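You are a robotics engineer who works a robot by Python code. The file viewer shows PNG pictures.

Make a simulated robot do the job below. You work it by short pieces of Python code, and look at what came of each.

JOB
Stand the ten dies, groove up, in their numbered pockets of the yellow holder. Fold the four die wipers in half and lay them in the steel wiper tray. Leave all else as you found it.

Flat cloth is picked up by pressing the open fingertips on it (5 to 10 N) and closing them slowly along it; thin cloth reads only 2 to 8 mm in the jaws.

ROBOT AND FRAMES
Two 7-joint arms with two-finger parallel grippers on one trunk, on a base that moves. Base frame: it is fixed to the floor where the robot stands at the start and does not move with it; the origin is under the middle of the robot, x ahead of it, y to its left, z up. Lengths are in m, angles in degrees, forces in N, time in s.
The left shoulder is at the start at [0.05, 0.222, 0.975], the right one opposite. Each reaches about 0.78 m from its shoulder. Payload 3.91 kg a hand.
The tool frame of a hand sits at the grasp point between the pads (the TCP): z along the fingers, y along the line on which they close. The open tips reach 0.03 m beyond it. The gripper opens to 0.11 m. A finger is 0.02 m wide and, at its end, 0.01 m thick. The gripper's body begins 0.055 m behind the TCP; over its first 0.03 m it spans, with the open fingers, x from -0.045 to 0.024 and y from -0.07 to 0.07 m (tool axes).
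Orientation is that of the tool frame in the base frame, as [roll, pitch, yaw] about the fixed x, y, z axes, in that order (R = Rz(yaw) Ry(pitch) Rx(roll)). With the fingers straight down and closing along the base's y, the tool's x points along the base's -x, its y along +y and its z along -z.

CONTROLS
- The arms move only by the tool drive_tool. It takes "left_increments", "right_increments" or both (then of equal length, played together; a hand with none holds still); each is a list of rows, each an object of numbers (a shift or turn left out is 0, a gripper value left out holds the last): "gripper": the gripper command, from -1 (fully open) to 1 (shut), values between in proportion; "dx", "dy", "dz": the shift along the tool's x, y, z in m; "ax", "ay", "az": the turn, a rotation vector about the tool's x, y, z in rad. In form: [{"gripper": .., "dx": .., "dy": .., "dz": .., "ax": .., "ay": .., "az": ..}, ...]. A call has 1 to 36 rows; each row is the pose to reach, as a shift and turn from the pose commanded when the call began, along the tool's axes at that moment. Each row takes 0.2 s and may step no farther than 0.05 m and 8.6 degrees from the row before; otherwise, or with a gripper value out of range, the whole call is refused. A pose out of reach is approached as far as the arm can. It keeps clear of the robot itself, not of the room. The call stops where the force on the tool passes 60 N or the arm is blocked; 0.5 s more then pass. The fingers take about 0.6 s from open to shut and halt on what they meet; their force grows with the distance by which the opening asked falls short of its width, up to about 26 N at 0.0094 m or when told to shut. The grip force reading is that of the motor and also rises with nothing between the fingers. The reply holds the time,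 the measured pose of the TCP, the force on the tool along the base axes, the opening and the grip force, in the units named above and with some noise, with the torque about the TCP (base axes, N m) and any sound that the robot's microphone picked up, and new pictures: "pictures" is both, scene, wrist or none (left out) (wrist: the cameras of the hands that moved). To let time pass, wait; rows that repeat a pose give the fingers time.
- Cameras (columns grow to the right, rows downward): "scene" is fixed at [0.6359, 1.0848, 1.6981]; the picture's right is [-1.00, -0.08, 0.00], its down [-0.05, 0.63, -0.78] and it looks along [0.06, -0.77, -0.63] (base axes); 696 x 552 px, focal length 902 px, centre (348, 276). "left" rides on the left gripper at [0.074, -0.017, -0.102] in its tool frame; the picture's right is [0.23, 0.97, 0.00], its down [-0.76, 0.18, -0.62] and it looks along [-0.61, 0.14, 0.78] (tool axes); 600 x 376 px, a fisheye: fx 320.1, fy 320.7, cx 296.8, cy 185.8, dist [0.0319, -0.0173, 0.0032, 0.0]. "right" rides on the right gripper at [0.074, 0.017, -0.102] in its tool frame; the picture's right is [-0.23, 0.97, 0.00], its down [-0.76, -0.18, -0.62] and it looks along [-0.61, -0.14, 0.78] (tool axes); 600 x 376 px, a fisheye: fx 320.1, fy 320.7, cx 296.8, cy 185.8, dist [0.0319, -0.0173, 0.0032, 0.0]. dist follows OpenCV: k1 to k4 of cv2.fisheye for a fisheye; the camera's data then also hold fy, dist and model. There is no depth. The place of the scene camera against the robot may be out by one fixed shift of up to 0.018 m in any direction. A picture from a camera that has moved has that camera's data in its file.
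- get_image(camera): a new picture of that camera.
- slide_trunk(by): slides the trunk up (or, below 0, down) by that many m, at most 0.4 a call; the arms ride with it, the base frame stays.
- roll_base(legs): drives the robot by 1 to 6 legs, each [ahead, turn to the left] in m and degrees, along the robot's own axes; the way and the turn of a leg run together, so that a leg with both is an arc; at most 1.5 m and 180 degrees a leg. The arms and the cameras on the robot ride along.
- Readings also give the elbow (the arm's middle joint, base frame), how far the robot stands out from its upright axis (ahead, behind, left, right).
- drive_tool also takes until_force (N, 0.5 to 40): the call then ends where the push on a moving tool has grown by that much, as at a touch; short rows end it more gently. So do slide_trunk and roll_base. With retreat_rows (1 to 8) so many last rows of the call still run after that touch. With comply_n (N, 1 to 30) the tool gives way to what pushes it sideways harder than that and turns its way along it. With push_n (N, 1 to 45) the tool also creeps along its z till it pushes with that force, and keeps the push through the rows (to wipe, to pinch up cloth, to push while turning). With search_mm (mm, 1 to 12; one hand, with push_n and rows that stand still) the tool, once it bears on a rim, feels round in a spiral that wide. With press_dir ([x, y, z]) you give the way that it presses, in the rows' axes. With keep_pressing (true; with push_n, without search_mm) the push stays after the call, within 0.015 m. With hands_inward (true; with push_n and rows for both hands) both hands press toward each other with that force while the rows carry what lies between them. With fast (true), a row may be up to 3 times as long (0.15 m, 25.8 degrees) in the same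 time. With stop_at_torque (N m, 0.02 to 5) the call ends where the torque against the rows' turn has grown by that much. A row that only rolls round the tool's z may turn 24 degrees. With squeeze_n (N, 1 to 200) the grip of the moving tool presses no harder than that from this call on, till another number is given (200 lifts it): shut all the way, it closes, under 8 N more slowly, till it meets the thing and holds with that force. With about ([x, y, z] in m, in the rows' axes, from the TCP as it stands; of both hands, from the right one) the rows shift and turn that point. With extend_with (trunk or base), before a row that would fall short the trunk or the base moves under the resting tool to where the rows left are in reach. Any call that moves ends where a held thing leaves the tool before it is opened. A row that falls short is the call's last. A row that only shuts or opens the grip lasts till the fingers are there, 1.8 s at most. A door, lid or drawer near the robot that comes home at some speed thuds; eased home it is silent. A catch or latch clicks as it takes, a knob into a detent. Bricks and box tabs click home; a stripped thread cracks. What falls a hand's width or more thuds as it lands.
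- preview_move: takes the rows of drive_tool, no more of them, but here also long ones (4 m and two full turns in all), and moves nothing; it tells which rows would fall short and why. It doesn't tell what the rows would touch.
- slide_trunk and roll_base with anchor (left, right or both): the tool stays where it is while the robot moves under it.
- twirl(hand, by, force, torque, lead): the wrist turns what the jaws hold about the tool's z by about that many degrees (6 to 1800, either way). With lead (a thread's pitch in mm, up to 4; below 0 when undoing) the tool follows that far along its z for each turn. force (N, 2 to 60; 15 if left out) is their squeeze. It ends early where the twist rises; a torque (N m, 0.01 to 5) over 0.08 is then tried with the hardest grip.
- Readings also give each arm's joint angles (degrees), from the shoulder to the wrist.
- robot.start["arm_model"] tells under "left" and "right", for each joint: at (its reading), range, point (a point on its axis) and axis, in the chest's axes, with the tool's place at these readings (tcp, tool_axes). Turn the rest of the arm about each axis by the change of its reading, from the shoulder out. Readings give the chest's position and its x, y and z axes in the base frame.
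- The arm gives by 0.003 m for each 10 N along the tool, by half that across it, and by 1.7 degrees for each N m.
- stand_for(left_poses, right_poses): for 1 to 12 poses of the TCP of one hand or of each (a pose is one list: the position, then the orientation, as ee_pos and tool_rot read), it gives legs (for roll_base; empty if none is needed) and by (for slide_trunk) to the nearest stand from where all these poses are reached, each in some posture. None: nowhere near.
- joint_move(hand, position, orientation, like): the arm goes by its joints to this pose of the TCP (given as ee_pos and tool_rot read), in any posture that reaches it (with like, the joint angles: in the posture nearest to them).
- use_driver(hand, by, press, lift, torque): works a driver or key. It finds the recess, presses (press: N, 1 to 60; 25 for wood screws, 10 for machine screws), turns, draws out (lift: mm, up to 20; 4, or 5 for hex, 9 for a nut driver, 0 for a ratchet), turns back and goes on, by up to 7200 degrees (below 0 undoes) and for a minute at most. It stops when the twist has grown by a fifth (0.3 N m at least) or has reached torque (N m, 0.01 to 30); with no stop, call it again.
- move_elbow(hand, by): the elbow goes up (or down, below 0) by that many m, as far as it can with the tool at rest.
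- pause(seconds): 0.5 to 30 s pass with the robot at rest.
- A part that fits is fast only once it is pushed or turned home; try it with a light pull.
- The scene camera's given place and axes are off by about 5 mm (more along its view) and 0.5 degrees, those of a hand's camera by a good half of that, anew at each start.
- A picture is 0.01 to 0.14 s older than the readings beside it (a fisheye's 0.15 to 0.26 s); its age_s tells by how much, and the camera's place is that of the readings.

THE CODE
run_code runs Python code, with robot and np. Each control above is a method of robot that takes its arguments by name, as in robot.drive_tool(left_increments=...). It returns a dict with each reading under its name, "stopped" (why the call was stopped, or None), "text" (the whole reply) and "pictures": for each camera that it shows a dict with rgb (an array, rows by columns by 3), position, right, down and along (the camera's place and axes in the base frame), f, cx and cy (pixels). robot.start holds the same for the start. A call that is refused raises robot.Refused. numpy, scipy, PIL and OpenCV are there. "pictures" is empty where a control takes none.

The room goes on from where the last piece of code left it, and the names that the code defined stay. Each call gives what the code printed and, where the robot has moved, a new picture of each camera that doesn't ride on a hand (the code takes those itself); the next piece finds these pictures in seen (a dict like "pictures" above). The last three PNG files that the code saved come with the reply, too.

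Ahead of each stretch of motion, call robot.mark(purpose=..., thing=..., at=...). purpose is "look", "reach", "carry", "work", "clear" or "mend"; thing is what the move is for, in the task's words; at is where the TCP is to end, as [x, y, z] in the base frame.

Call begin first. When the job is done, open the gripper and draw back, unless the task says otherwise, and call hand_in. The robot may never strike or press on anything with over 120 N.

Request:
begin()

```text
The code runs in /workdir/runs/start0.
time: 0.0
left_ee_pos: [0.3529, 0.1963, 0.9781]
left_tool_rot: [-179.9, 0.0, -179.9]
left_ft_force: [0.0, 0.0, 0.0]
left_moment: [0.0, 0.0, 0.0]
left_finger_gap: 0.11
left_finger_force: 0.1
left_joint angles: [134.8, 49.7, -105.1, 112.1, 123.7, -97.8, 61.1]
left_elbow: [0.201, 0.437, 1.117]
right_ee_pos: [0.3835, -0.1254, 0.9912]
right_tool_rot: [180.0, 0.0, 180.0]
right_ft_force: [0.0, 0.0, 0.0]
right_moment: [0.0, 0.0, 0.0]
right_finger_gap: 0.11
right_finger_force: 0.0
right_joint angles: [129.8, 35.0, -100.3, 100.9, -55.9, 96.9, -114.9]
right_elbow: [0.248, -0.377, 1.135]
trunk travel left (down, up): [-0.217, 0.266]
robot x, y, heading: [-0.0015, 0.0009, 0.2]
stands out: [0.43, 0.29, 0.5, 0.44]
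chest position: [0.0, -0.0, 0.9749]
chest axes: [[1.0, 0.0, 0.0], [0.0, 1.0, 0.0], [0.0, 0.0, 1.0]]
at 0 s; pictures: scene
```

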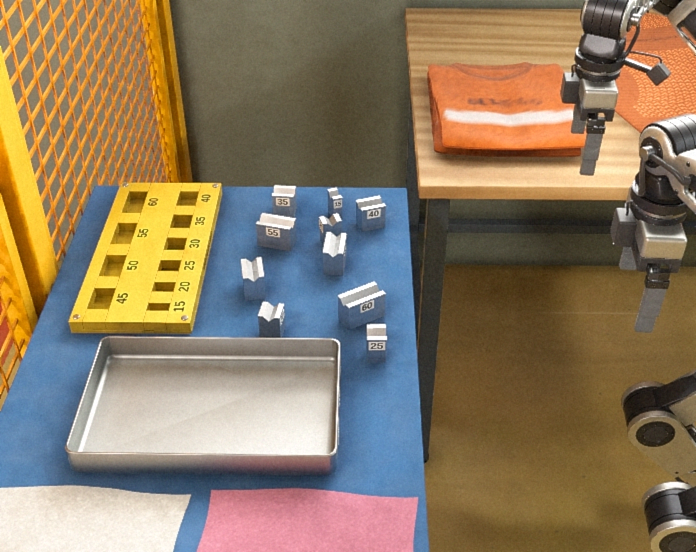

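```python
import json, cv2
from PIL import Image
s=robot.start
for k,v in s.items():
    if k!='pictures': print(k, v)
for c in ['scene','left','right']:
    r=robot.get_image(camera=c)
    p=r['pictures'][c]
    print(c,{k:v for k,v in p.items() if k!='rgb'})
    im=Image.fromarray(p['rgb'])
    im=im.resize((im.width*2,im.height*2),Image.LANCZOS)
    im.save(c+'0.png')
print([m for m in dir(robot) if not m.startswith('_')])
```

```text
stopped None
text time: 0.0
left_ee_pos: [0.3529, 0.1963, 0.9781]
left_tool_rot: [-179.9, 0.0, -179.9]
left_ft_force: [0.0, 0.0, 0.0]
left_moment: [0.0, 0.0, 0.0]
left_finger_gap: 0.11
left_finger_force: 0.1
left_joint angles: [134.8, 49.7, -105.1, 112.1, 123.7, -97.8, 61.1]
left_elbow: [0.201, 0.437, 1.117]
right_ee_pos: [0.3835, -0.1254, 0.9912]
right_tool_rot: [180.0, 0.0, 180.0]
right_ft_force: [0.0, 0.0, 0.0]
right_moment: [0.0, 0.0, 0.0]
right_finger_gap: 0.11
right_finger_force: 0.0
right_joint angles: [129.8, 35.0, -100.3, 100.9, -55.9, 96.9, -114.9]
right_elbow: [0.248, -0.377, 1.135]
trunk travel left (down, up): [-0.217, 0.266]
robot x, y, heading: [-0.0015, 0.0009, 0.2]
stands out: [0.43, 0.29, 0.5, 0.44]
chest position: [0.0, -0.0, 0.9749]
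chest axes: [[1.0, 0.0, 0.0], [0.0, 1.0, 0.0], [0.0, 0.0, 1.0]]
time 0.0
left_ee_pos [0.3529, 0.1963, 0.9781]
left_tool_rot [-179.9, 0.0, -179.9]
left_ft_force [0.0, 0.0, 0.0]
left_moment [0.0, 0.0, 0.0]
left_finger_gap 0.11
left_finger_force 0.1
left_joint angles [134.8, 49.7, -105.1, 112.1, 123.7, -97.8, 61.1]
left_elbow [0.201, 0.437, 1.117]
right_ee_pos [0.3835, -0.1254, 0.9912]
right_tool_rot [180.0, 0.0, 180.0]
right_ft_force [0.0, 0.0, 0.0]
right_moment [0.0, 0.0, 0.0]
right_finger_gap 0.11
right_finger_force 0.0
right_joint angles [129.8, 35.0, -100.3, 100.9, -55.9, 96.9, -114.9]
right_elbow [0.248, -0.377, 1.135]
trunk travel left (down, up) [-0.217, 0.266]
robot x, y, heading [-0.0015, 0.0009, 0.2]
stands out [0.43, 0.29, 0.5, 0.44]
chest position [0.0, -0.0, 0.9749]
chest axes [[1.0, 0.0, 0.0], [0.0, 1.0, 0.0], [0.0, 0.0, 1.0]]
arm_model {'left': {'at': [134.83, 49.69, -105.08, 112.13, 123.7, -97.84, 61.1], 'range': [[-66.0, 170.0], [-23.0, 147.0], [-147.0, 147.0], [2.0, 144.0], [-164.0, 164.0], [-115.0, 115.0], [-172.0, 172.0]], 'point': [[0.05, 0.1578, 0.0], [0.05, 0.2222, 0.0], [0.091, 0.2903, 0.0407], [0.2006, 0.4367, 0.1424], [0.2588, 0.3663, 0.1661], [0.3529, 0.1967, 0.1932], [0.3529, 0.1966, 0.1382]], 'axis': [[0.0, -1.0, 0.0], [-0.705, 0.0, 0.7092], [-0.4588, -0.7626, -0.4561], [0.54, 0.1683, -0.8246], [-0.4808, 0.8659, -0.1381], [-0.8744, -0.4853, 0.0012], [0.0002, 0.002, 1.0]], 'slides': [False, False, False, False, False, False, False], 'tcp': [0.3529, 0.1963, 0.0032], 'tool_axes': [[-1.0, -0.0022, 0.0002], [-0.0022, 1.0, -0.002], [-0.0002, -0.002, -1.0]]}, 'right': {'at': [129.79, 34.96, -100.31, 100.9, -55.88, 96.86, -114.94], 'range': [[-66.0, 170.0], [-23.0, 147.0], [-147.0, 147.0], [2.0, 144.0], [-164.0, 164.0], [-115.0, 115.0], [-172.0, 172.0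]], 'point': [[0.05, -0.1578, 0.0], [0.05, -0.2222, 0.0], [0.1062, -0.2734, 0.0468], [0.2484, -0.3766, 0.1606], [0.3014, -0.3019, 0.1828], [0.3834, -0.1256, 0.2063], [0.3834, -0.1256, 0.1513]], 'axis': [[0.0, -1.0, 0.0], [0.64, 0.0, -0.7684], [0.6297, -0.573, 0.5245], [-0.5509, 0.1467, 0.8216], [0.4188, 0.9001, 0.1201], [-0.9067, 0.4219, -0.0005], [0.0007, 0.0004, -1.0]], 'slides': [False, False, False, False, False, False, False], 'tcp': [0.3835, -0.1255, 0.0163], 'tool_axes': [[-1.0, 0.0003, -0.0007], [0.0003, 1.0, 0.0004], [0.0007, 0.0004, -1.0]]}}
scene {'position': array([0.6359, 1.0848, 1.6981]), 'right': array([-0.9968, -0.08  ,  0.    ]), 'down': array([-0.0504,  0.6279, -0.7766]), 'along': array([ 0.0621, -0.7742, -0.6299]), 'f': 902.3, 'cx': 348.0, 'cy': 276.0, 'age_s': 0.071}
left {'position': array([0.2792, 0.1787, 1.0811]), 'right': array([-2.289e-01,  9.734e-01,  3.000e-04]), 'down': array([0.7622, 0.1791, 0.6221]), 'along': array([ 0.6055,  0.1426, -0.783 ]), 'f': 320.1, 'cx': 296.8, 'cy': 185.8, 'fy': 320.7, 'dist': array([ 0.0319, -0.0173,  0.0032,  0.    ]), 'model': 'fisheye', 'age_s': 0.241}
right {'position': array([ 0.3096, -0.1085,  1.0942]), 'right': array([0.2282, 0.9736, 0.0021]), 'down': array([ 0.7617, -0.1799,  0.6225]), 'along': array([ 0.6064, -0.1405, -0.7826]), 'f': 320.1, 'cx': 296.8, 'cy': 185.8, 'fy': 320.7, 'dist': array([ 0.0319, -0.0173,  0.0032,  0.    ]), 'model': 'fisheye', 'age_s': 0.159}
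['Refused', 'start']
at 0 s; pictures: scene0.png, left0.png, right0.png
```

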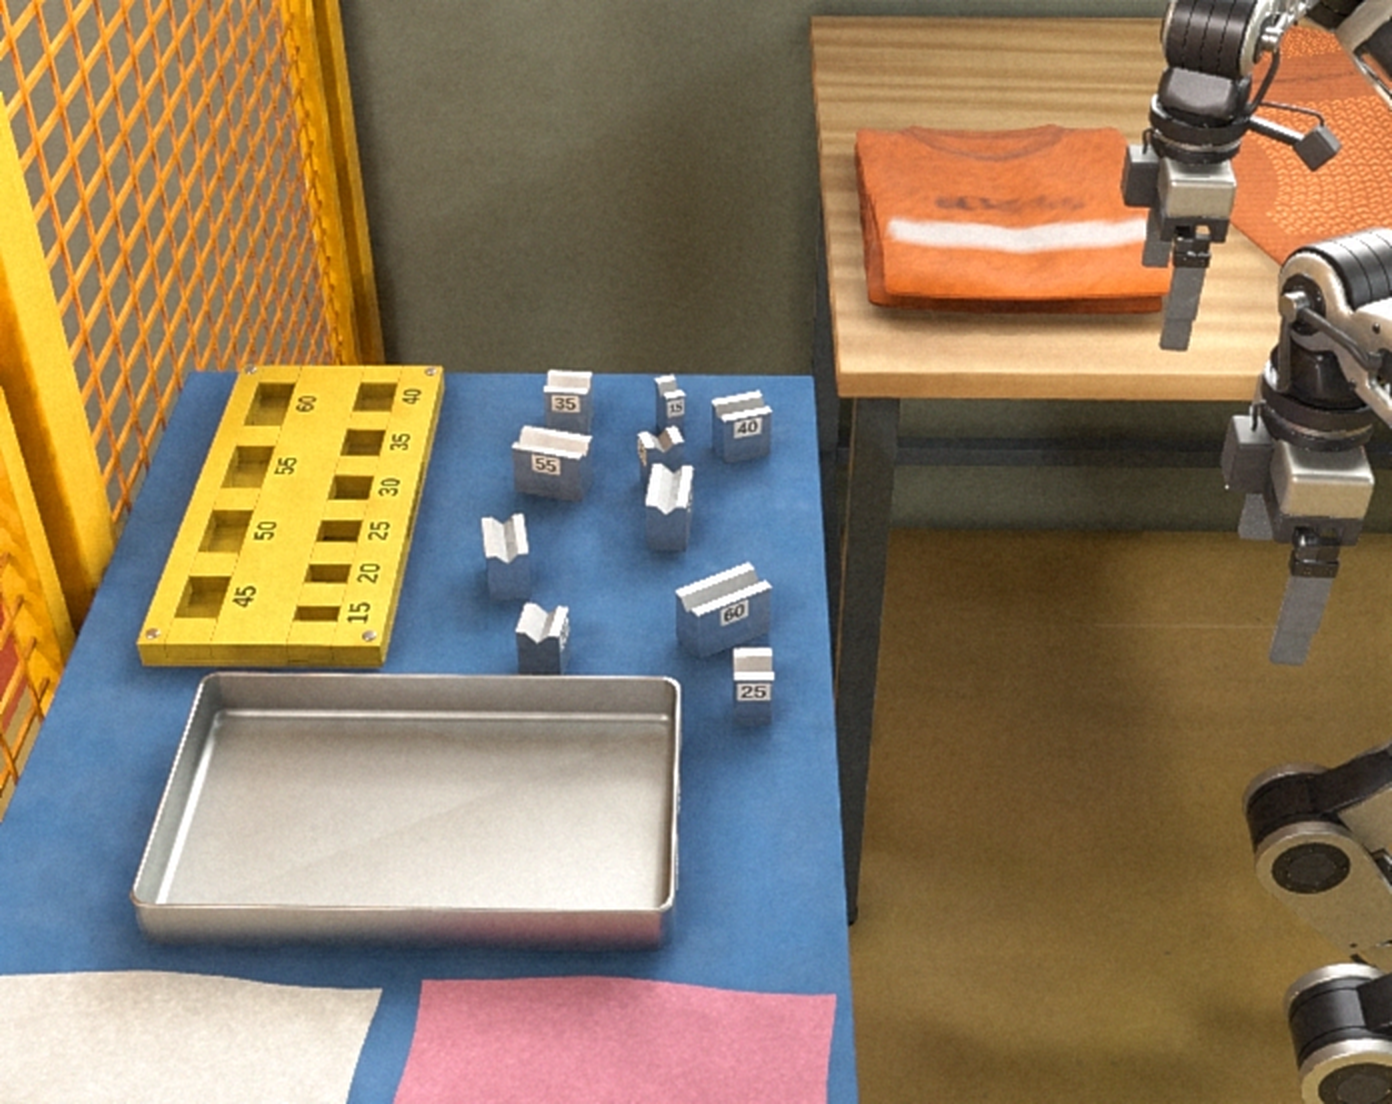

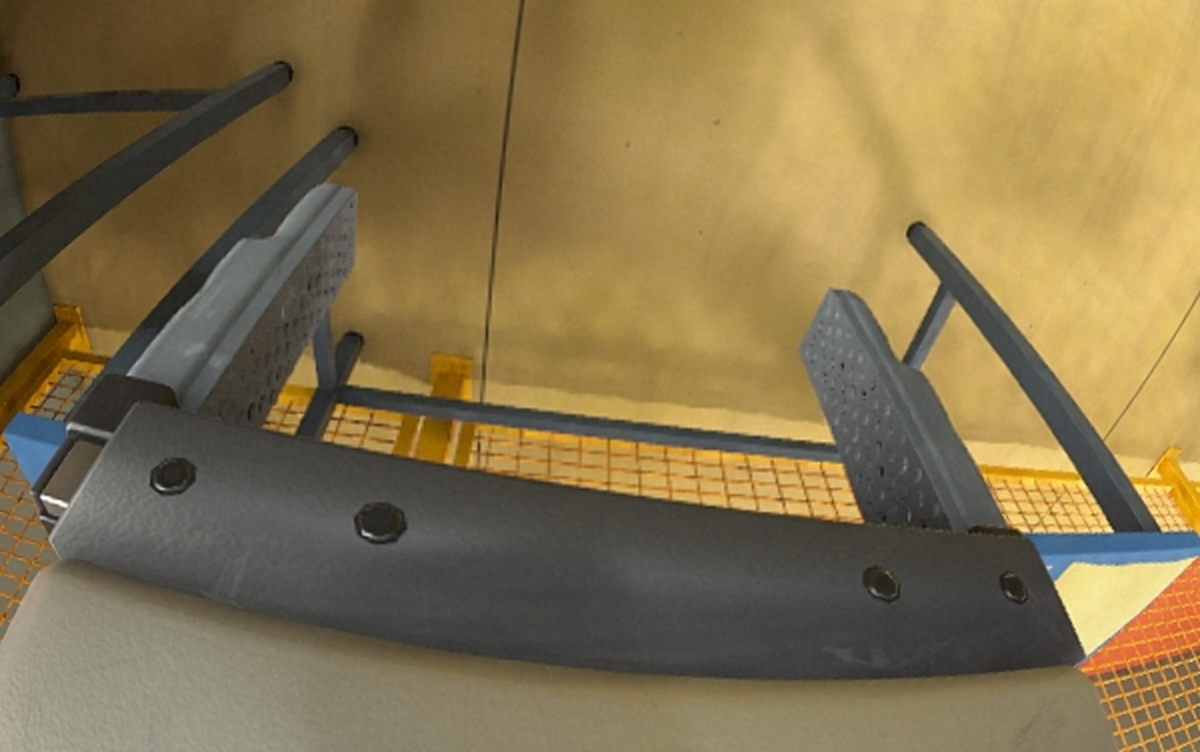

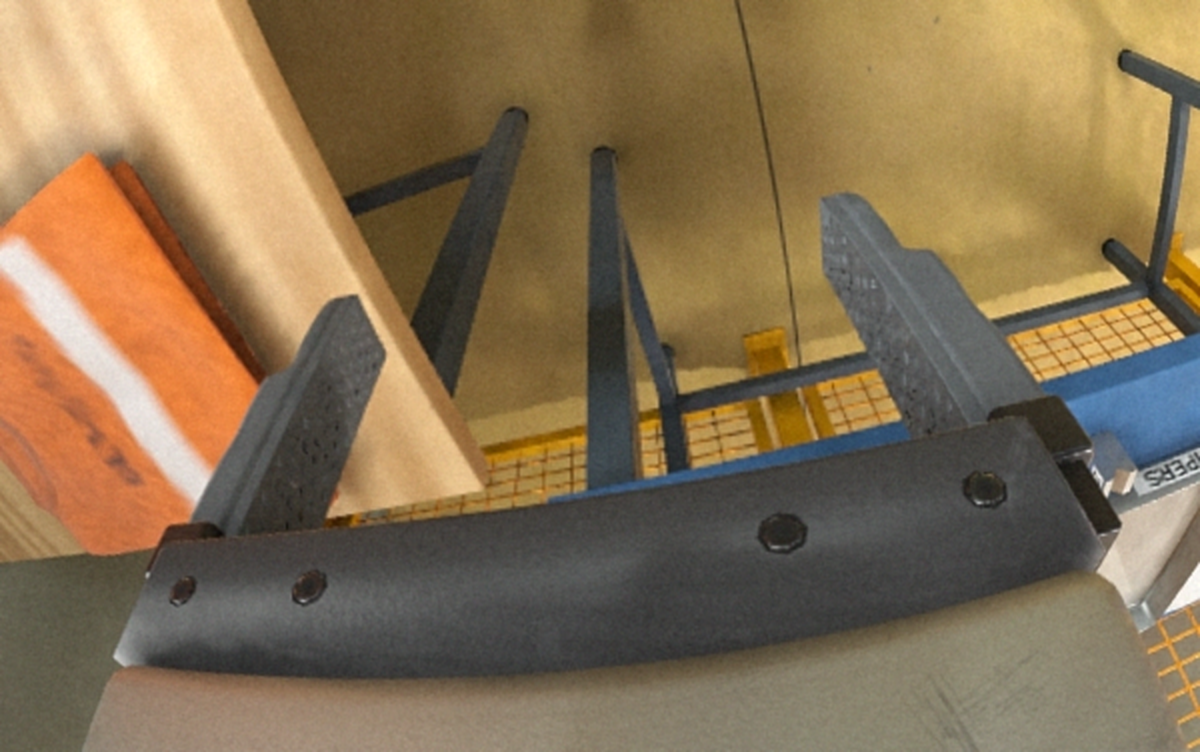

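```python
from scipy.spatial.transform import Rotation as Rot
np.set_printoptions(precision=4,suppress=True,linewidth=160)
def cam(c):
    return robot.get_image(camera=c)['pictures'][c]
def Rc(p): return np.array([p['right'],p['down'],p['along']],float).T
def ray(p,u,v):
    if p.get('model')=='fisheye':
        K=np.array([[p['f'],0,p['cx']],[0,p['fy'],p['cy']],[0,0,1.]])
        x=(u-p['cx'])/p['f']; y=(v-p['cy'])/p['fy']
        td=np.hypot(x,y); th=td; k=p['dist']
        for _ in range(20):
            t2=th*th
            f=th*(1+k[0]*t2+k[1]*t2**2+k[2]*t2**3+k[3]*t2**4)-td
            df=1+3*k[0]*t2+5*k[1]*t2**2+7*k[2]*t2**3+9*k[3]*t2**4
            th-=f/df
        d=np.array([np.sin(th)*x/max(td,1e-12),np.sin(th)*y/max(td,1e-12),np.cos(th)])
    else:
        d=np.array([(u-p['cx'])/p['f'],(v-p['cy'])/p['f'],1.])
    d=Rc(p)@d
    return np.array(p['position'],float),d/np.linalg.norm(d)
def proj(p,X):
    X=np.atleast_2d(np.array(X,float))
    c=(X-np.array(p['position']))@np.linalg.inv(Rc(p)).T
    if p.get('model')=='fisheye':
        r=np.hypot(c[:,0],c[:,1]); th=np.arctan2(r,c[:,2]); k=p['dist']; t2=th*th
        td=th*(1+k[0]*t2+k[1]*t2**2+k[2]*t2**3+k[3]*t2**4)
        s=td/np.maximum(r,1e-12)
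        return np.c_[p['cx']+p['f']*c[:,0]*s,p['cy']+p['fy']*c[:,1]*s]
    return np.c_[p['cx']+p['f']*c[:,0]/c[:,2],p['cy']+p['f']*c[:,1]/c[:,2]]
def onz(p,u,v,z):
    o,d=ray(p,u,v); return o+d*(z-o[2])/d[2]
def tri(*obs):
    A=np.zeros((3,3));b=np.zeros(3);R=[]
    for p,u,v in obs:
        o,d=ray(p,u,v);M=np.eye(3)-np.outer(d,d);A+=M;b+=M@o;R.append((o,M))
    X=np.linalg.solve(A,b)
    return X,[float(np.linalg.norm(M@(X-o))) for o,M in R]
def avg(c,n=6):
    ps=[cam(c) for _ in range(n)]
    p=dict(ps[-1]); p['rgb']=np.mean([q['rgb'].astype(float) for q in ps],0).round().astype(np.uint8); return p
def crop(p,box,k,name,pts=None,grid=20):
    x0,y0,x1,y1=box
    im=cv2.resize(p['rgb'][y0:y1,x0:x1],None,fx=k,fy=k,interpolation=cv2.INTER_CUBIC).copy()
    if grid:
        for x in range((x0//grid+1)*grid,x1,grid):
            X=int((x-x0+.5)*k); cv2.line(im,(X,0),(X,8),(255,0,0),1); cv2.putText(im,str(x),(X-12,20),0,.4,(255,0,0),1)
        for y in range((y0//grid+1)*grid,y1,grid):
            Y=int((y-y0+.5)*k); cv2.line(im,(0,Y),(8,Y),(255,0,0),1); cv2.putText(im,str(y),(10,Y+4),0,.4,(255,0,0),1)
    if pts is not None:
        for u,v in pts: cv2.circle(im,(int((u-x0+.5)*k),int((v-y0+.5)*k)),2,(0,255,0),-1)
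    Image.fromarray(im).save(name)
S0=avg('scene');L0=avg('left');R0=avg('right')
for z in [.7,.75,.8,.85]:
    print(z,onz(S0,406,188,z),onz(S0,428,551,z),onz(S0,94,186,z),onz(R0,275,249,z),onz(R0,599,171,z),onz(L0,515,268,z),onz(L0,599,267,z))
print('feet',onz(R0,301,76,0),onz(L0,174,66,0),onz(L0,458,114,0),onz(R0,562,30,0),onz(S0,426,461,0))
crop(S0,(230,170,410,380),6,'a.png')
crop(S0,(60,170,240,345),6,'b.png')
crop(R0,(480,150,600,330),6,'c.png')
```

```text
0.7 [ 0.6412 -0.4292  0.7   ] [0.5879 0.4054 0.7   ] [ 1.2641 -0.3864  0.7   ] [ 0.7543 -0.2544  0.7   ] [0.7237 0.4557 0.7   ] [0.7002 0.821  0.7   ] [0.6739 1.252  0.7   ]
0.75 [ 0.6409 -0.3533  0.75  ] [0.5903 0.4394 0.75  ] [ 1.2327 -0.3127  0.75  ] [ 0.6979 -0.2359  0.75  ] [0.6712 0.3841 0.75  ] [0.645  0.7367 0.75  ] [0.6221 1.1111 0.75  ]
0.8 [ 0.6407 -0.2775  0.8   ] [0.5927 0.4734 0.8   ] [ 1.2012 -0.239   0.8   ] [ 0.6415 -0.2174  0.8   ] [0.6187 0.3125 0.8   ] [0.5897 0.6525 0.8   ] [0.5703 0.9703 0.8   ]
0.85 [ 0.6404 -0.2016  0.85  ] [0.5951 0.5075 0.85  ] [ 1.1697 -0.1653  0.85  ] [ 0.5851 -0.1989  0.85  ] [0.5661 0.241  0.85  ] [0.5345 0.5682 0.85  ] [0.5185 0.8295 0.85  ]
feet [ 0.6792 -0.1776  0.    ] [ 0.6846 -0.1761  0.    ] [0.6137 0.917  0.    ] [0.6211 0.9233 0.    ] [ 0.5619 -0.319   0.    ]
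at 0 s; pictures: a.png, b.png, c.png
```

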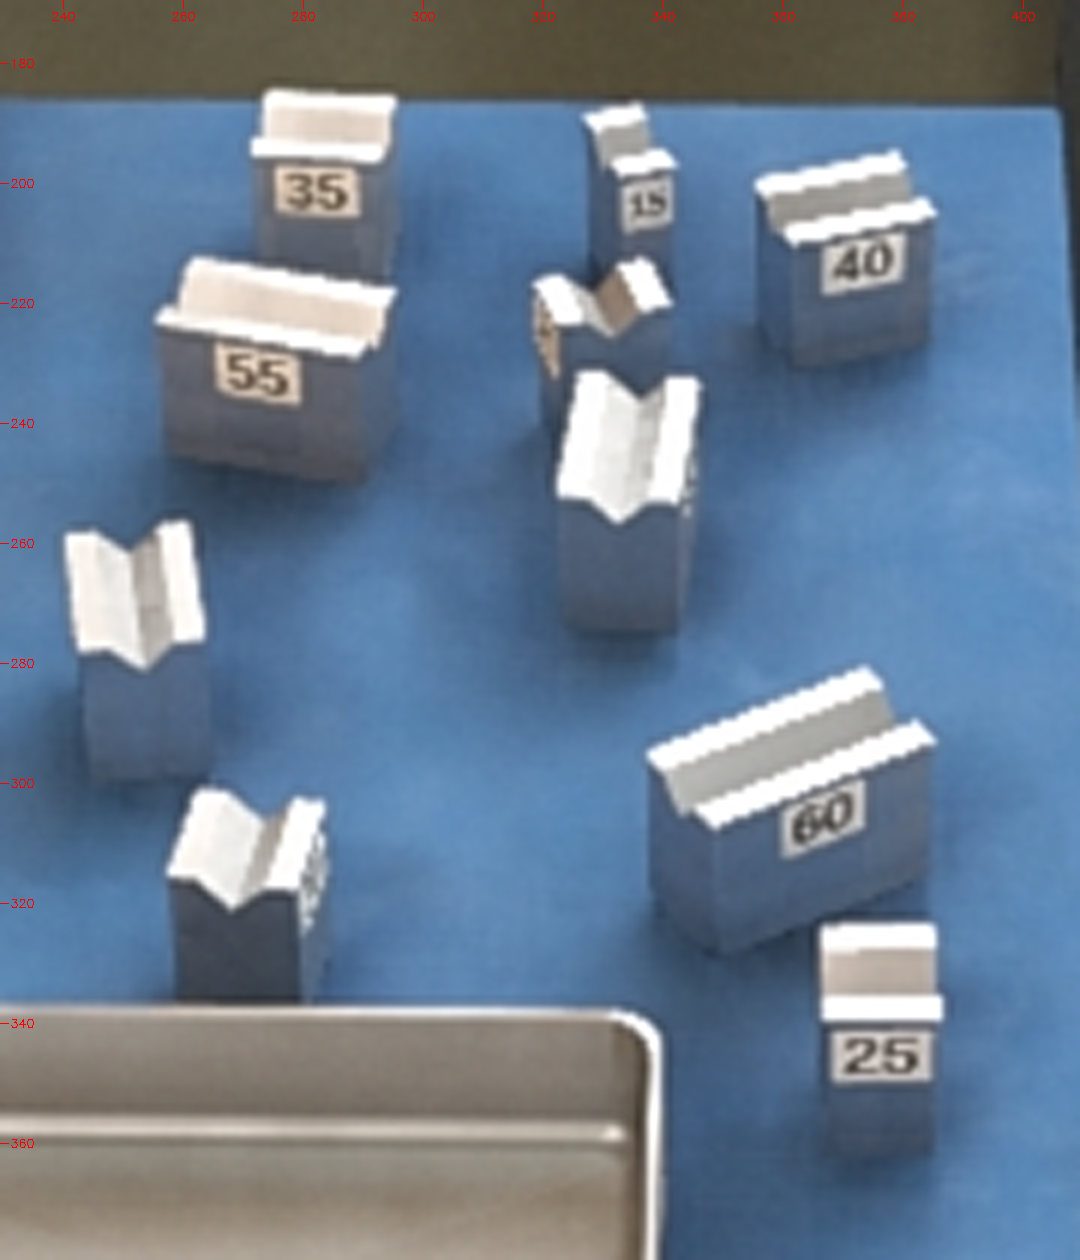

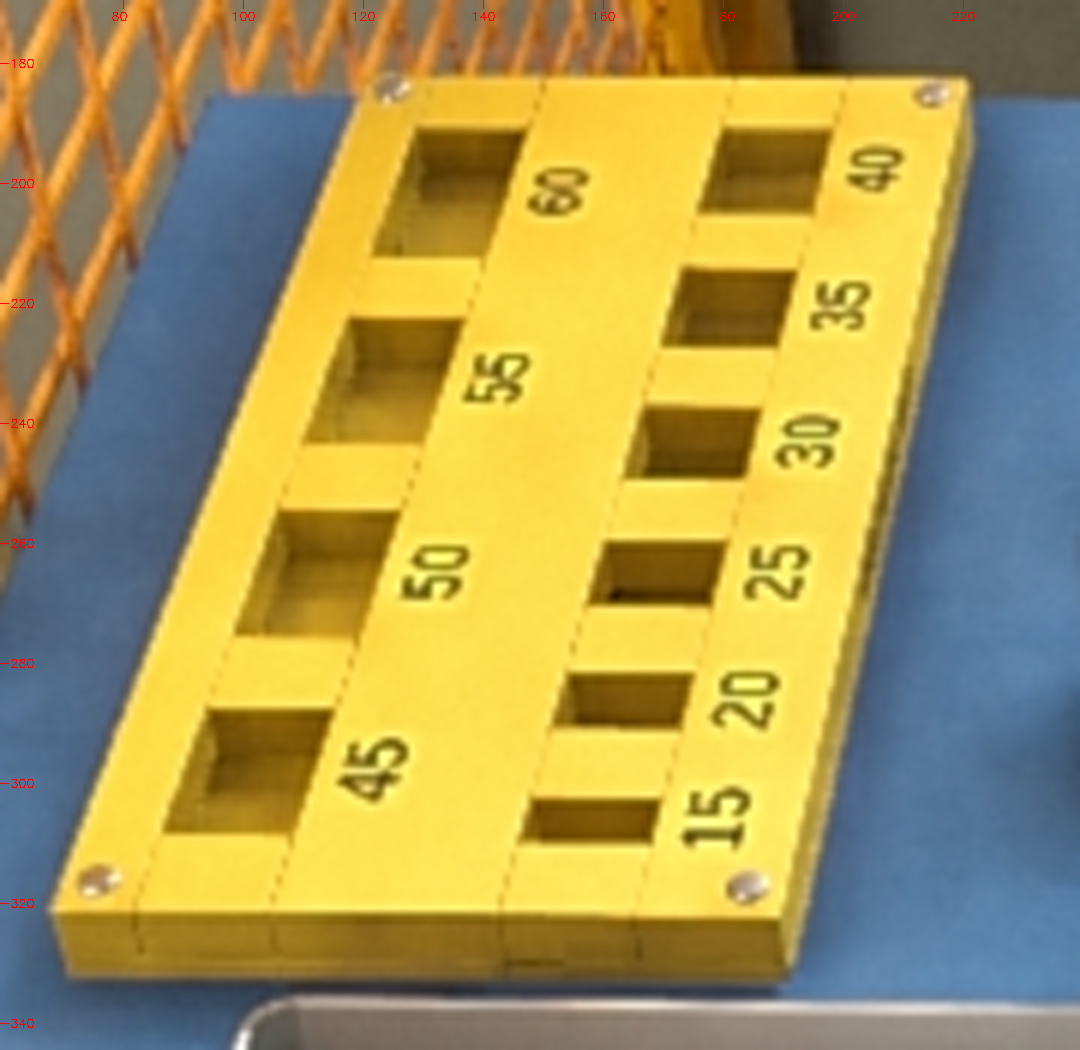

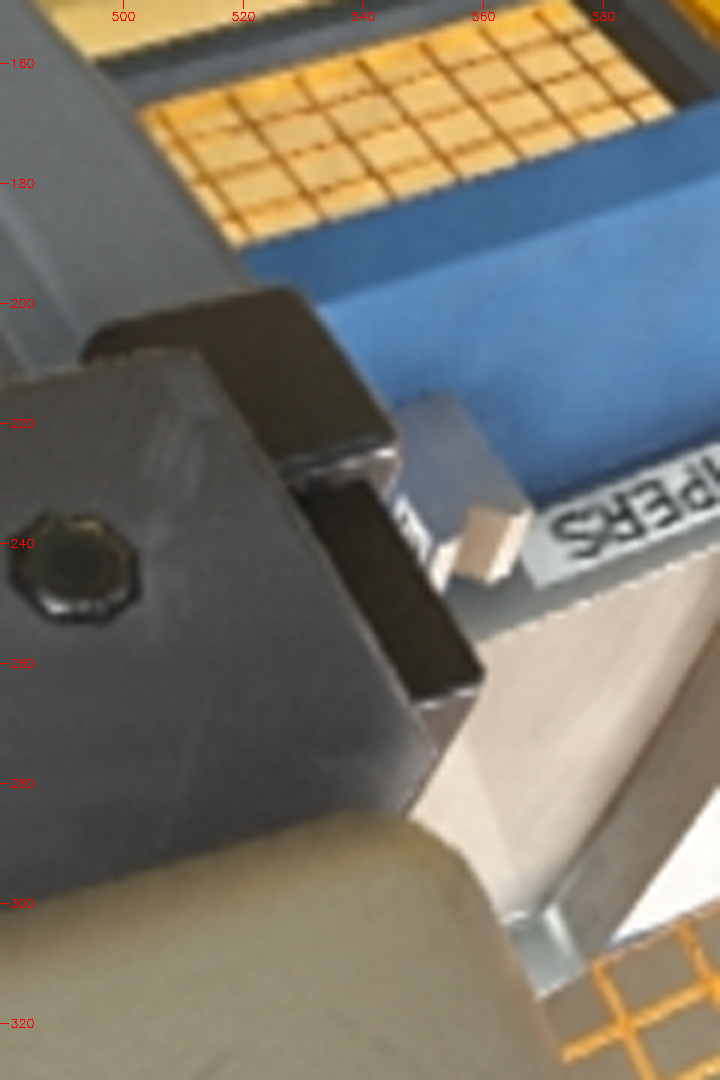

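```python
print(tri((S0,386.3,339.3),(R0,567.5,234.5)))
print(tri((S0,385,361.5),(R0,556,215)))
print(tri((S0,338,461-8),(S0,338,461-8.1)) if 0 else '')
for z in [.8,.82,.84,.86]:
    print(z,'edgeR',onz(R0,535,199.5,z),onz(R0,599,179.5,z),'S',onz(S0,406,187.5,z),onz(S0,427.5,551,z))
crop(L0,(490,240,600,376),7,'a.png')
crop(S0,(0,320,450,552),3,'b.png')
crop(L0,(0,170,110,300),7,'c.png')
```

```text
(array([0.6548, 0.1996, 0.8714]), [0.0009156249321600636, 0.0009156249321601969])
(array([0.6551, 0.2026, 0.8325]), [0.0014012113170042472, 0.0014012113170044154])

0.8 edgeR [0.6447 0.1787 0.8   ] [0.6382 0.322  0.8   ] S [ 0.6407 -0.2791  0.8   ] [0.5933 0.4735 0.8   ]
0.82 edgeR [0.6219 0.1592 0.82  ] [0.6159 0.2927 0.82  ] S [ 0.6406 -0.2487  0.82  ] [0.5943 0.4871 0.82  ]
0.84 edgeR [0.5991 0.1397 0.84  ] [0.5935 0.2635 0.84  ] S [ 0.6405 -0.2184  0.84  ] [0.5952 0.5007 0.84  ]
0.86 edgeR [0.5763 0.1201 0.86  ] [0.5712 0.2342 0.86  ] S [ 0.6404 -0.188   0.86  ] [0.5962 0.5143 0.86  ]
at 0 s; pictures: a.png, b.png, c.png
```

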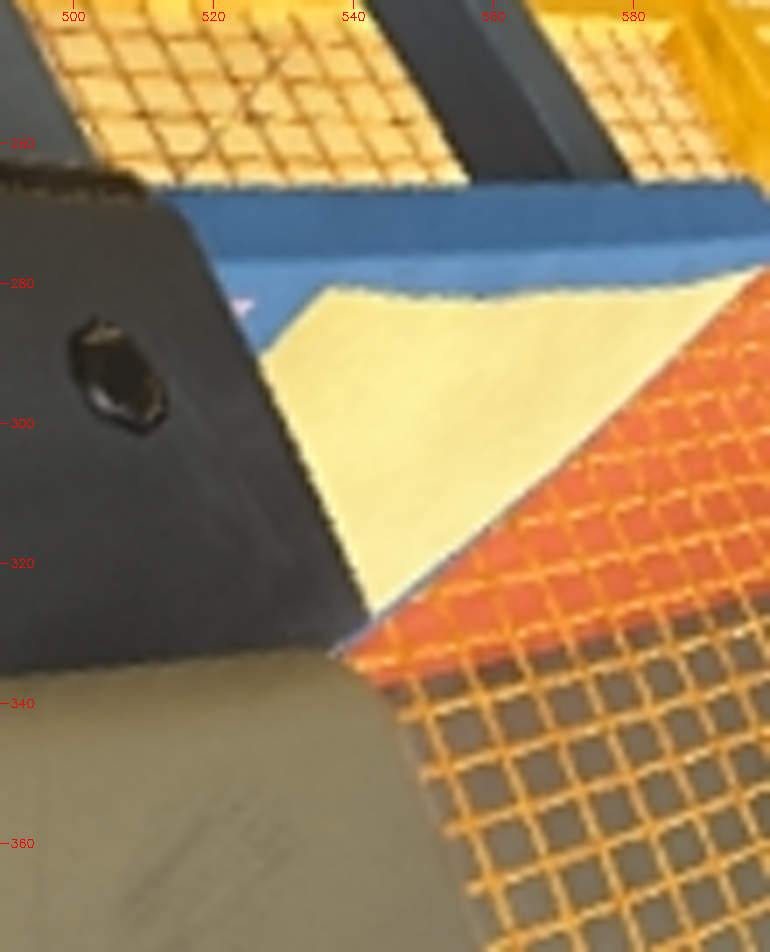

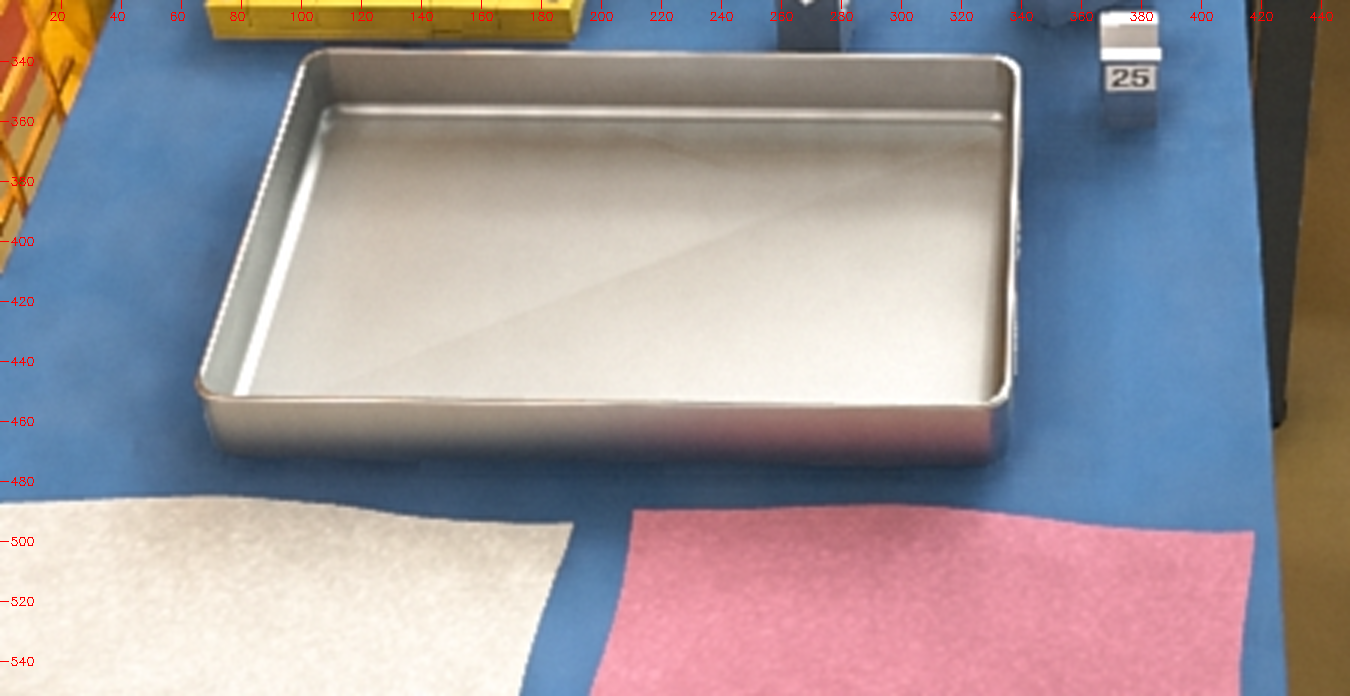

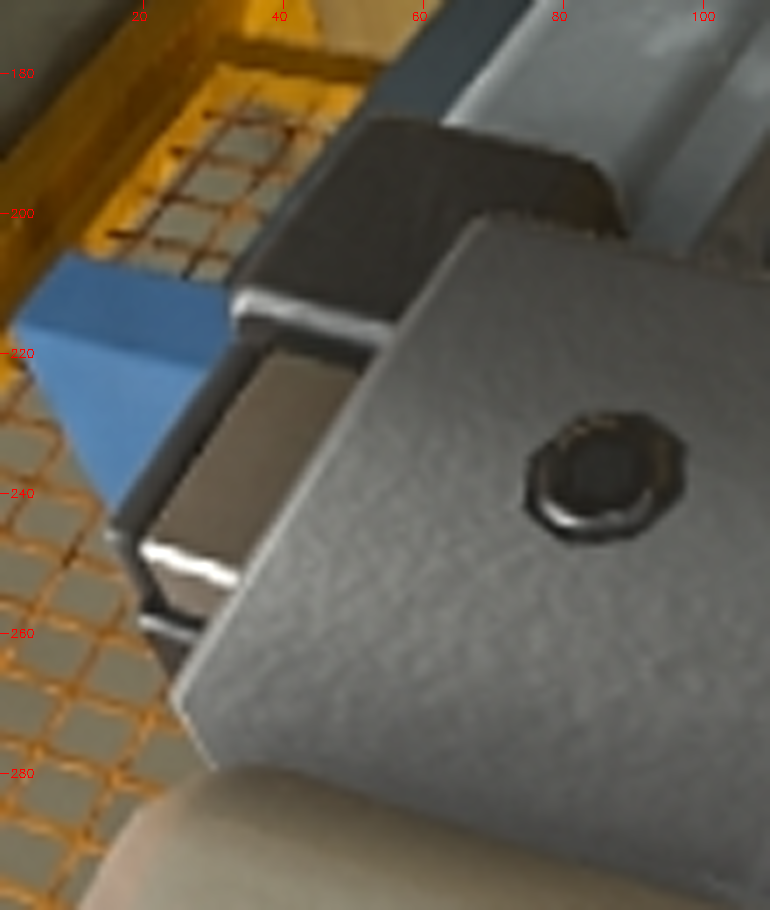

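```python
print(tri((S0,406,187.5),(L0,1.5,215.5)))
ZT=0.828
def f(p,pts,z): 
    for n,(u,v) in pts.items(): print(n,onz(p,u,v,z))
f(S0,dict(tab0=(406,187.5),tab1=(427.5,551),tab2=(94,186),tab3=(0,410),pink0=(417,497),pink1=(210.5,489.5),white0=(190,494),white1=(0,487)),ZT)
f(L0,dict(y0=(536.5,280.5),y1=(599,277.5),y2=(543,327),pk=(526,282.5),edge=(599,273),t=(537,333)),ZT)
print('tray');f(S0,dict(a=(101,335),b=(340,338),c=(336,455),d=(64,452)),ZT+.035)
print('holder');f(S0,dict(a=(120,182),b=(220.5,182.5),c=(189.5,322.5),d=(68,321),p60=(134,201.5),p55=(123,233),p50=(112,265),p45=(100.5,298),p40=(187,198),p35=(181,220.5),p30=(175,243),p25=(169,265),p20=(163.5,286),p15=(158,306)),ZT+.02)
print('dies');f(S0,dict(d35=(283.5,190.5),d15=(334.5,193),d40=(370.5,202),d55=(275.5,220.5),d20=(330,217.5),dA=(334,242.5),dB=(252,267),d60=(361.5,294),d30=(271,309.5),d25=(376,331.5)),ZT+.045)
print('side table',onz(S0,419,186,.76),onz(S0,419,186,.8),tri((S0,419,186),(R0,243,242)))
```

```text
(array([ 0.6406, -0.2182,  0.8321]), [0.006702333691521825, 0.0067023336915217595])
tab0 [ 0.6406 -0.2366  0.828 ]
tab1 [0.5946 0.4925 0.828 ]
tab2 [ 1.1836 -0.1978  0.828 ]
tab3 [1.1485 0.3258 0.828 ]
pink0 [0.6078 0.4201 0.828 ]
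pink1 [0.852  0.4288 0.828 ]
white0 [0.8748 0.4372 0.828 ]
white1 [1.1021 0.4452 0.828 ]
y0 [0.5887 0.6983 0.828 ]
y1 [0.5754 0.9465 0.828 ]
y2 [0.78   0.9452 0.828 ]
pk [0.5953 0.6726 0.828 ]
edge [0.5602 0.9218 0.828 ]
t [0.8118 0.9547 0.828 ]
tray
a [1.0428 0.2122 0.863 ]
b [0.7184 0.1922 0.863 ]
c [0.7055 0.3939 0.863 ]
d [1.0271 0.4152 0.863 ]
holder
a [ 1.1302 -0.184   0.848 ]
b [ 0.958  -0.1963  0.848 ]
c [0.9336 0.1613 0.848 ]
d [1.1049 0.1719 0.848 ]
p60 [ 1.0907 -0.1278  0.848 ]
p55 [ 1.0848 -0.0396  0.848 ]
p50 [1.0791 0.0422 0.848 ]
p45 [1.0739 0.1193 0.848 ]
p40 [ 1.005  -0.1451  0.848 ]
p35 [ 1.0005 -0.0806  0.848 ]
p30 [ 0.9964 -0.0202  0.848 ]
p25 [0.9928 0.0353 0.848 ]
p20 [0.9892 0.0851 0.848 ]
p15 [0.9864 0.13   0.848 ]
dies
d35 [ 0.8408 -0.1432  0.873 ]
d15 [ 0.7565 -0.1426  0.873 ]
d40 [ 0.6962 -0.1213  0.873 ]
d55 [ 0.8418 -0.0582  0.873 ]
d20 [ 0.7573 -0.0731  0.873 ]
dA [ 0.7449 -0.0083  0.873 ]
dB [0.8596 0.061  0.873 ]
d60 [0.6949 0.1095 0.873 ]
d30 [0.8179 0.1528 0.873 ]
d25 [0.6701 0.1862 0.873 ]
side table [ 0.6167 -0.3469  0.76  ] [ 0.6175 -0.2859  0.8   ] (array([ 0.6146, -0.2574,  0.8112]), [0.007042501246234579, 0.0070425012462343286])
at 0 s; pictures: none, as the robot has not moved
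```

```python
def Rtool(yaw,tilt=0):
    # yaw 0: closing along base y, tool x toward the robot; tilt>0: fingers lean forward (away from camera side)
    return Rot.from_euler('z',yaw,degrees=True).as_matrix()@Rot.from_euler('y',-tilt,degrees=True).as_matrix()@np.diag([-1.,1,-1])
def rpy(R): return Rot.from_matrix(R).as_euler('xyz',degrees=True)
def P6(p,R): return [float(x) for x in p]+[float(x) for x in rpy(R)]
print(Rtool(0,25))
for tilt in [0,15,25,35]:
    poses=[P6([1.091,-.128,.885],Rtool(3.8,tilt)),P6([1.074,.12,.885],Rtool(3.8,tilt)),P6([1.091,-.128,.94],Rtool(3.8,tilt)),P6([.67,.186,.885],Rtool(90,0)),P6([.696,-.12,.885],Rtool(90,0))]
    try:
        r=robot.stand_for(right_poses=poses); print(tilt,r.get('text',r))
    except Exception as e: print(tilt,e)
for y in [0.0,0.1,0.15]:
    o,d=ray(S0,655,430);print(o+d*(y-o[1])/d[1]); o,d=ray(S0,670,545);print(o+d*(y-o[1])/d[1]);o,d=ray(S0,622,400);print(o+d*(y-o[1])/d[1])
print(onz(S0,696,551,0),onz(S0,696,551,.3),onz(S0,430,551,0))
crop(S0,(540,0,696,552),3,'a.png')
```

```text
[[-0.9063  0.      0.4226]
 [ 0.      1.      0.    ]
 [-0.4226  0.     -0.9063]]
0 legs: None
by: None
15 legs: [[0.0, 26.6], [0.5031, 0.0], [0.0, -11.6]]
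by: 0.0
25 legs: [[0.0, 26.6], [0.5031, 0.0], [0.0, -11.6]]
by: 0.0
35 legs: [[0.0, 26.6], [0.5031, 0.0], [0.0, -11.6]]
by: 0.0
[0.1896 0.     0.5067]
[0.092 0.    0.18 ]
[0.2589 0.     0.5761]
[0.2307 0.1    0.6166]
[0.1421 0.1    0.3199]
[0.2936 0.1    0.6795]
[0.2513 0.15   0.6715]
[0.1672 0.15   0.3899]
[0.311  0.15   0.7312]
[-0.0258 -0.1177 -0.    ] [0.0911 0.0947 0.3   ] [ 0.55   -0.0715  0.    ]
at 0 s; pictures: scene, a.png
```

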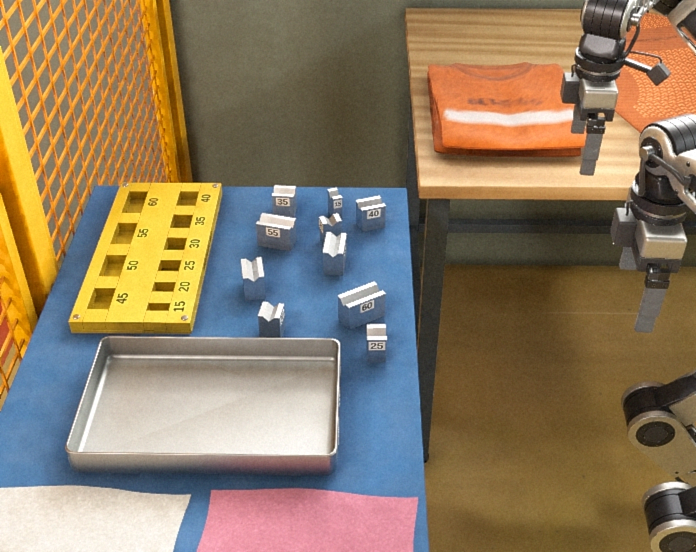

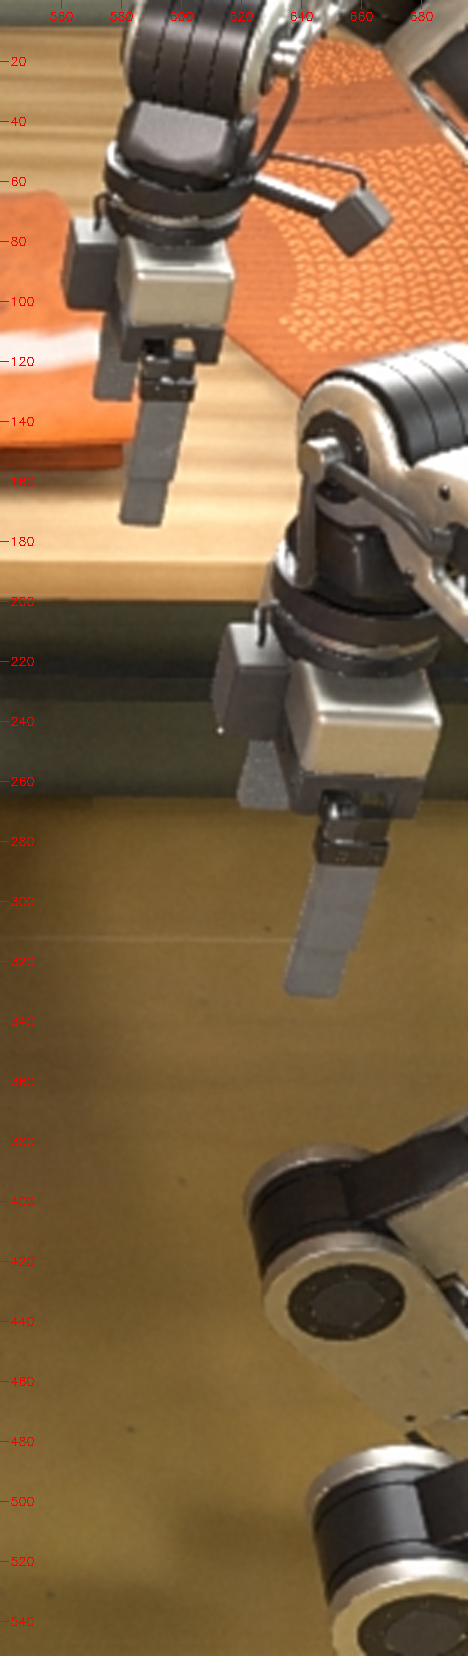

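```python
from scipy.optimize import least_squares
AM=robot.start['arm_model']
def fk(h,q):
    m=AM[h]; R=np.eye(3); t=np.zeros(3); pts=[]
    for i in range(7):
        a=np.array(m['axis'][i]); a=a/np.linalg.norm(a); p=np.array(m['point'][i])
        pts.append(R@p+t)
        Ri=Rot.from_rotvec(a*np.radians(q[i]-m['at'][i])).as_matrix()
        t=R@(p-Ri@p)+t; R=R@Ri
    return R@np.array(m['tcp'])+t, R@np.array(m['tool_axes']).T, np.array(pts)
def ik(h,p,R,base,q0=None,zc=0.975):
    Rb=Rot.from_euler('z',base[2],degrees=True).as_matrix()
    pc=Rb.T@(np.array(p)-[base[0],base[1],zc]); Rcc=Rb.T@R
    m=AM[h]; q0=np.array(m['at'] if q0 is None else q0,float); rg=np.array(m['range'])
    def res(q):
        a,b,_=fk(h,q)
        return np.r_[(a-pc)*100,Rot.from_matrix(b@Rcc.T).as_rotvec()*20,(q-q0)*0.0005]
    s=least_squares(res,np.clip(q0,rg[:,0]+3.1,rg[:,1]-3.1),bounds=(rg[:,0]+3,rg[:,1]-3))
    return s.x,np.linalg.norm(s.fun[:6])/100
m=AM['right'];P=np.array(m['point'])
print([np.linalg.norm(P[i+1]-P[i]) for i in range(6)], np.linalg.norm(P[3]-P[1]),np.linalg.norm(P[5]-P[3]))
for e in [2,10,20,30,40,60]:
    q=np.array(m['at']);q[3]=e;_,_,pp=fk('right',q);print(e,np.linalg.norm(pp[5]-pp[1]))
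for base in [(0.40,0.17,3.8),(0.43,0.17,3.8),(0.40,0.2,15),(0.43,0.2,15)]:
  for tilt in [0,15,25]:
    out=[]
    for p in [(1.091,-.128,.885),(1.074,.12,.885),(1.005,-.145,.885),(.986,.13,.885)]:
        q,e=ik('right',p,Rtool(3.8,tilt),base,zc=1.05); out.append((round(q[3]),round(e*1000)))
    print(base,tilt,out)
```

```text
[np.float64(0.06440000000000001), np.float64(0.0892755285618629), np.float64(0.20933590231969287), np.float64(0.09424399185093973), np.float64(0.19585183175043325), np.float64(0.05500000000000002)] 0.29831909090770575 0.28864249513888285
2 0.5862056736445744
10 0.5868551170225768
20 0.583648364329262
30 0.5760009325271754
40 0.5639710733979953
60 0.5271633276412938
(0.4, 0.17, 3.8) 0 [(31, 46), (8, 33), (49, 0), (48, 0)]
(0.4, 0.17, 3.8) 15 [(39, 15), (18, 0), (70, 0), (69, 0)]
(0.4, 0.17, 3.8) 25 [(47, 0), (46, 0), (81, 0), (80, 0)]
(0.43, 0.17, 3.8) 0 [(36, 27), (8, 12), (63, 0), (62, 0)]
(0.43, 0.17, 3.8) 15 [(46, 0), (45, 0), (81, 0), (79, 0)]
(0.43, 0.17, 3.8) 25 [(62, 0), (61, 0), (90, 0), (89, 0)]
(0.4, 0.2, 15) 0 [(42, 33), (23, 0), (63, 0), (72, 0)]
(0.4, 0.2, 15) 15 [(52, 7), (57, 0), (80, 0), (88, 0)]
(0.4, 0.2, 15) 25 [(62, 0), (70, 0), (89, 0), (97, 0)]
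(0.43, 0.2, 15) 0 [(48, 17), (47, 0), (74, 0), (82, 0)]
(0.43, 0.2, 15) 15 [(62, 0), (70, 0), (89, 0), (96, 0)]
(0.43, 0.2, 15) 25 [(74, 0), (81, 0), (97, 0), (104, 0)]
at 0 s; pictures: none, as the robot has not moved
```

```python
r=robot.get_image(camera='right'); print([k for k in r.keys()])
ps=[cam('right') for _ in range(5)]
print(np.array([np.r_[p['position'],p['along']] for p in ps]))
LOG={}
def snap(c,name,n=5):
    ps=[cam(c) for _ in range(n+1)][1:]
    p=dict(ps[-1]); p['rgb']=np.mean([q['rgb'].astype(float) for q in ps],0).round().astype(np.uint8)
    p['position']=np.mean([q['position'] for q in ps],0)
    M=np.mean([Rc(q) for q in ps],0); U,_,Vt=np.linalg.svd(M); M=U@Vt
    p['right'],p['down'],p['along']=M.T
    p['cam']=c; LOG[name]=p; return p
def show(p,name,k=2,rot=False):
    im=cv2.resize(p['rgb'],None,fx=k,fy=k,interpolation=cv2.INTER_CUBIC)
    Image.fromarray(im[::-1,::-1] if rot else im).save(name)
ST=dict(robot.start)
def upd(r):
    for k,v in r.items():
        if k!='pictures': ST[k]=v
    return r
robot.mark(purpose='reach',thing='dies',at=[0.80,0.14,1.07])
r=upd(robot.slide_trunk(by=0.08))
r=upd(robot.roll_base(legs=[[0.2167,54.8]]));print(r['text'])
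snap('right','r1');snap('left','l1');snap('scene','s1')
if not r['stopped']:
    r=upd(robot.roll_base(legs=[[0.177,-44.8]]));print(r['text'])
    snap('right','r2');snap('left','l2');snap('scene','s2')
    show(LOG['r1'],'a.png');show(LOG['r2'],'b.png');show(LOG['l2'],'c.png')
```

```text
['stopped', 'text', 'taken', 'pictures']
[[ 0.3096 -0.1085  1.0942  0.6064 -0.1405 -0.7826]
 [ 0.3096 -0.1085  1.0942  0.6064 -0.1405 -0.7826]
 [ 0.3096 -0.1085  1.0942  0.6064 -0.1405 -0.7826]
 [ 0.3096 -0.1085  1.0942  0.6064 -0.1405 -0.7826]
 [ 0.3096 -0.1085  1.0942  0.6064 -0.1405 -0.7826]]
time: 4.5
left_ee_pos: [0.24, 0.4971, 1.0578]
left_tool_rot: [-179.9, 0.0, -126.1]
left_ft_force: [1.5, -1.1, 0.6]
left_moment: [0.06, 0.36, -0.15]
left_finger_gap: 0.11
left_finger_force: 0.0
left_joint angles: [135.0, 49.7, -105.3, 112.2, 123.8, -97.8, 61.0]
left_elbow: [-0.044, 0.516, 1.197]
right_ee_pos: [0.518, 0.3313, 1.0715]
right_tool_rot: [-180.0, 0.0, -126.3]
right_ft_force: [-0.8, 1.3, -0.4]
right_moment: [-0.13, 0.07, 0.03]
right_finger_gap: 0.11
right_finger_force: 0.0
right_joint angles: [129.8, 34.9, -100.3, 100.8, -55.8, 97.0, -115.0]
right_elbow: [0.64, 0.074, 1.215]
trunk travel left (down, up): [-0.296, 0.186]
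robot x, y, heading: [0.1917, 0.0977, 53.9]
stands out: [0.43, 0.29, 0.5, 0.44]
chest position: [0.1899, 0.0965, 1.0544]
chest axes: [[0.5916, 0.8062, 0.0001], [-0.8062, 0.5916, 0.0002], [0.0001, -0.0002, 1.0]]
time: 7.2
left_ee_pos: [0.6497, 0.4342, 1.0577]
left_tool_rot: [-179.9, 0.0, -170.7]
left_ft_force: [0.5, -0.2, 2.6]
left_moment: [0.0, 0.11, -0.15]
left_finger_gap: 0.11
left_finger_force: 0.1
left_joint angles: [135.0, 49.7, -105.2, 112.2, 123.8, -97.8, 61.1]
left_elbow: [0.4609, 0.647, 1.197]
right_ee_pos: [0.7312, 0.1214, 1.0713]
right_tool_rot: [-180.0, 0.0, -170.8]
right_ft_force: [1.8, 0.9, -0.9]
right_moment: [-0.25, 0.21, 0.0]
right_finger_gap: 0.11
right_finger_force: 0.1
right_joint angles: [129.8, 35.0, -100.2, 100.9, -55.8, 97.0, -114.9]
right_elbow: [0.638, -0.148, 1.215]
trunk travel left (down, up): [-0.296, 0.186]
robot x, y, heading: [0.3359, 0.1891, 9.1]
stands out: [0.43, 0.29, 0.5, 0.44]
chest position: [0.3329, 0.1841, 1.0544]
chest axes: [[0.9872, 0.1594, -0.0001], [-0.1594, 0.9872, 0.0001], [0.0001, 0.0, 1.0]]
at 7 s; pictures: scene, a.png, b.png, c.png
```

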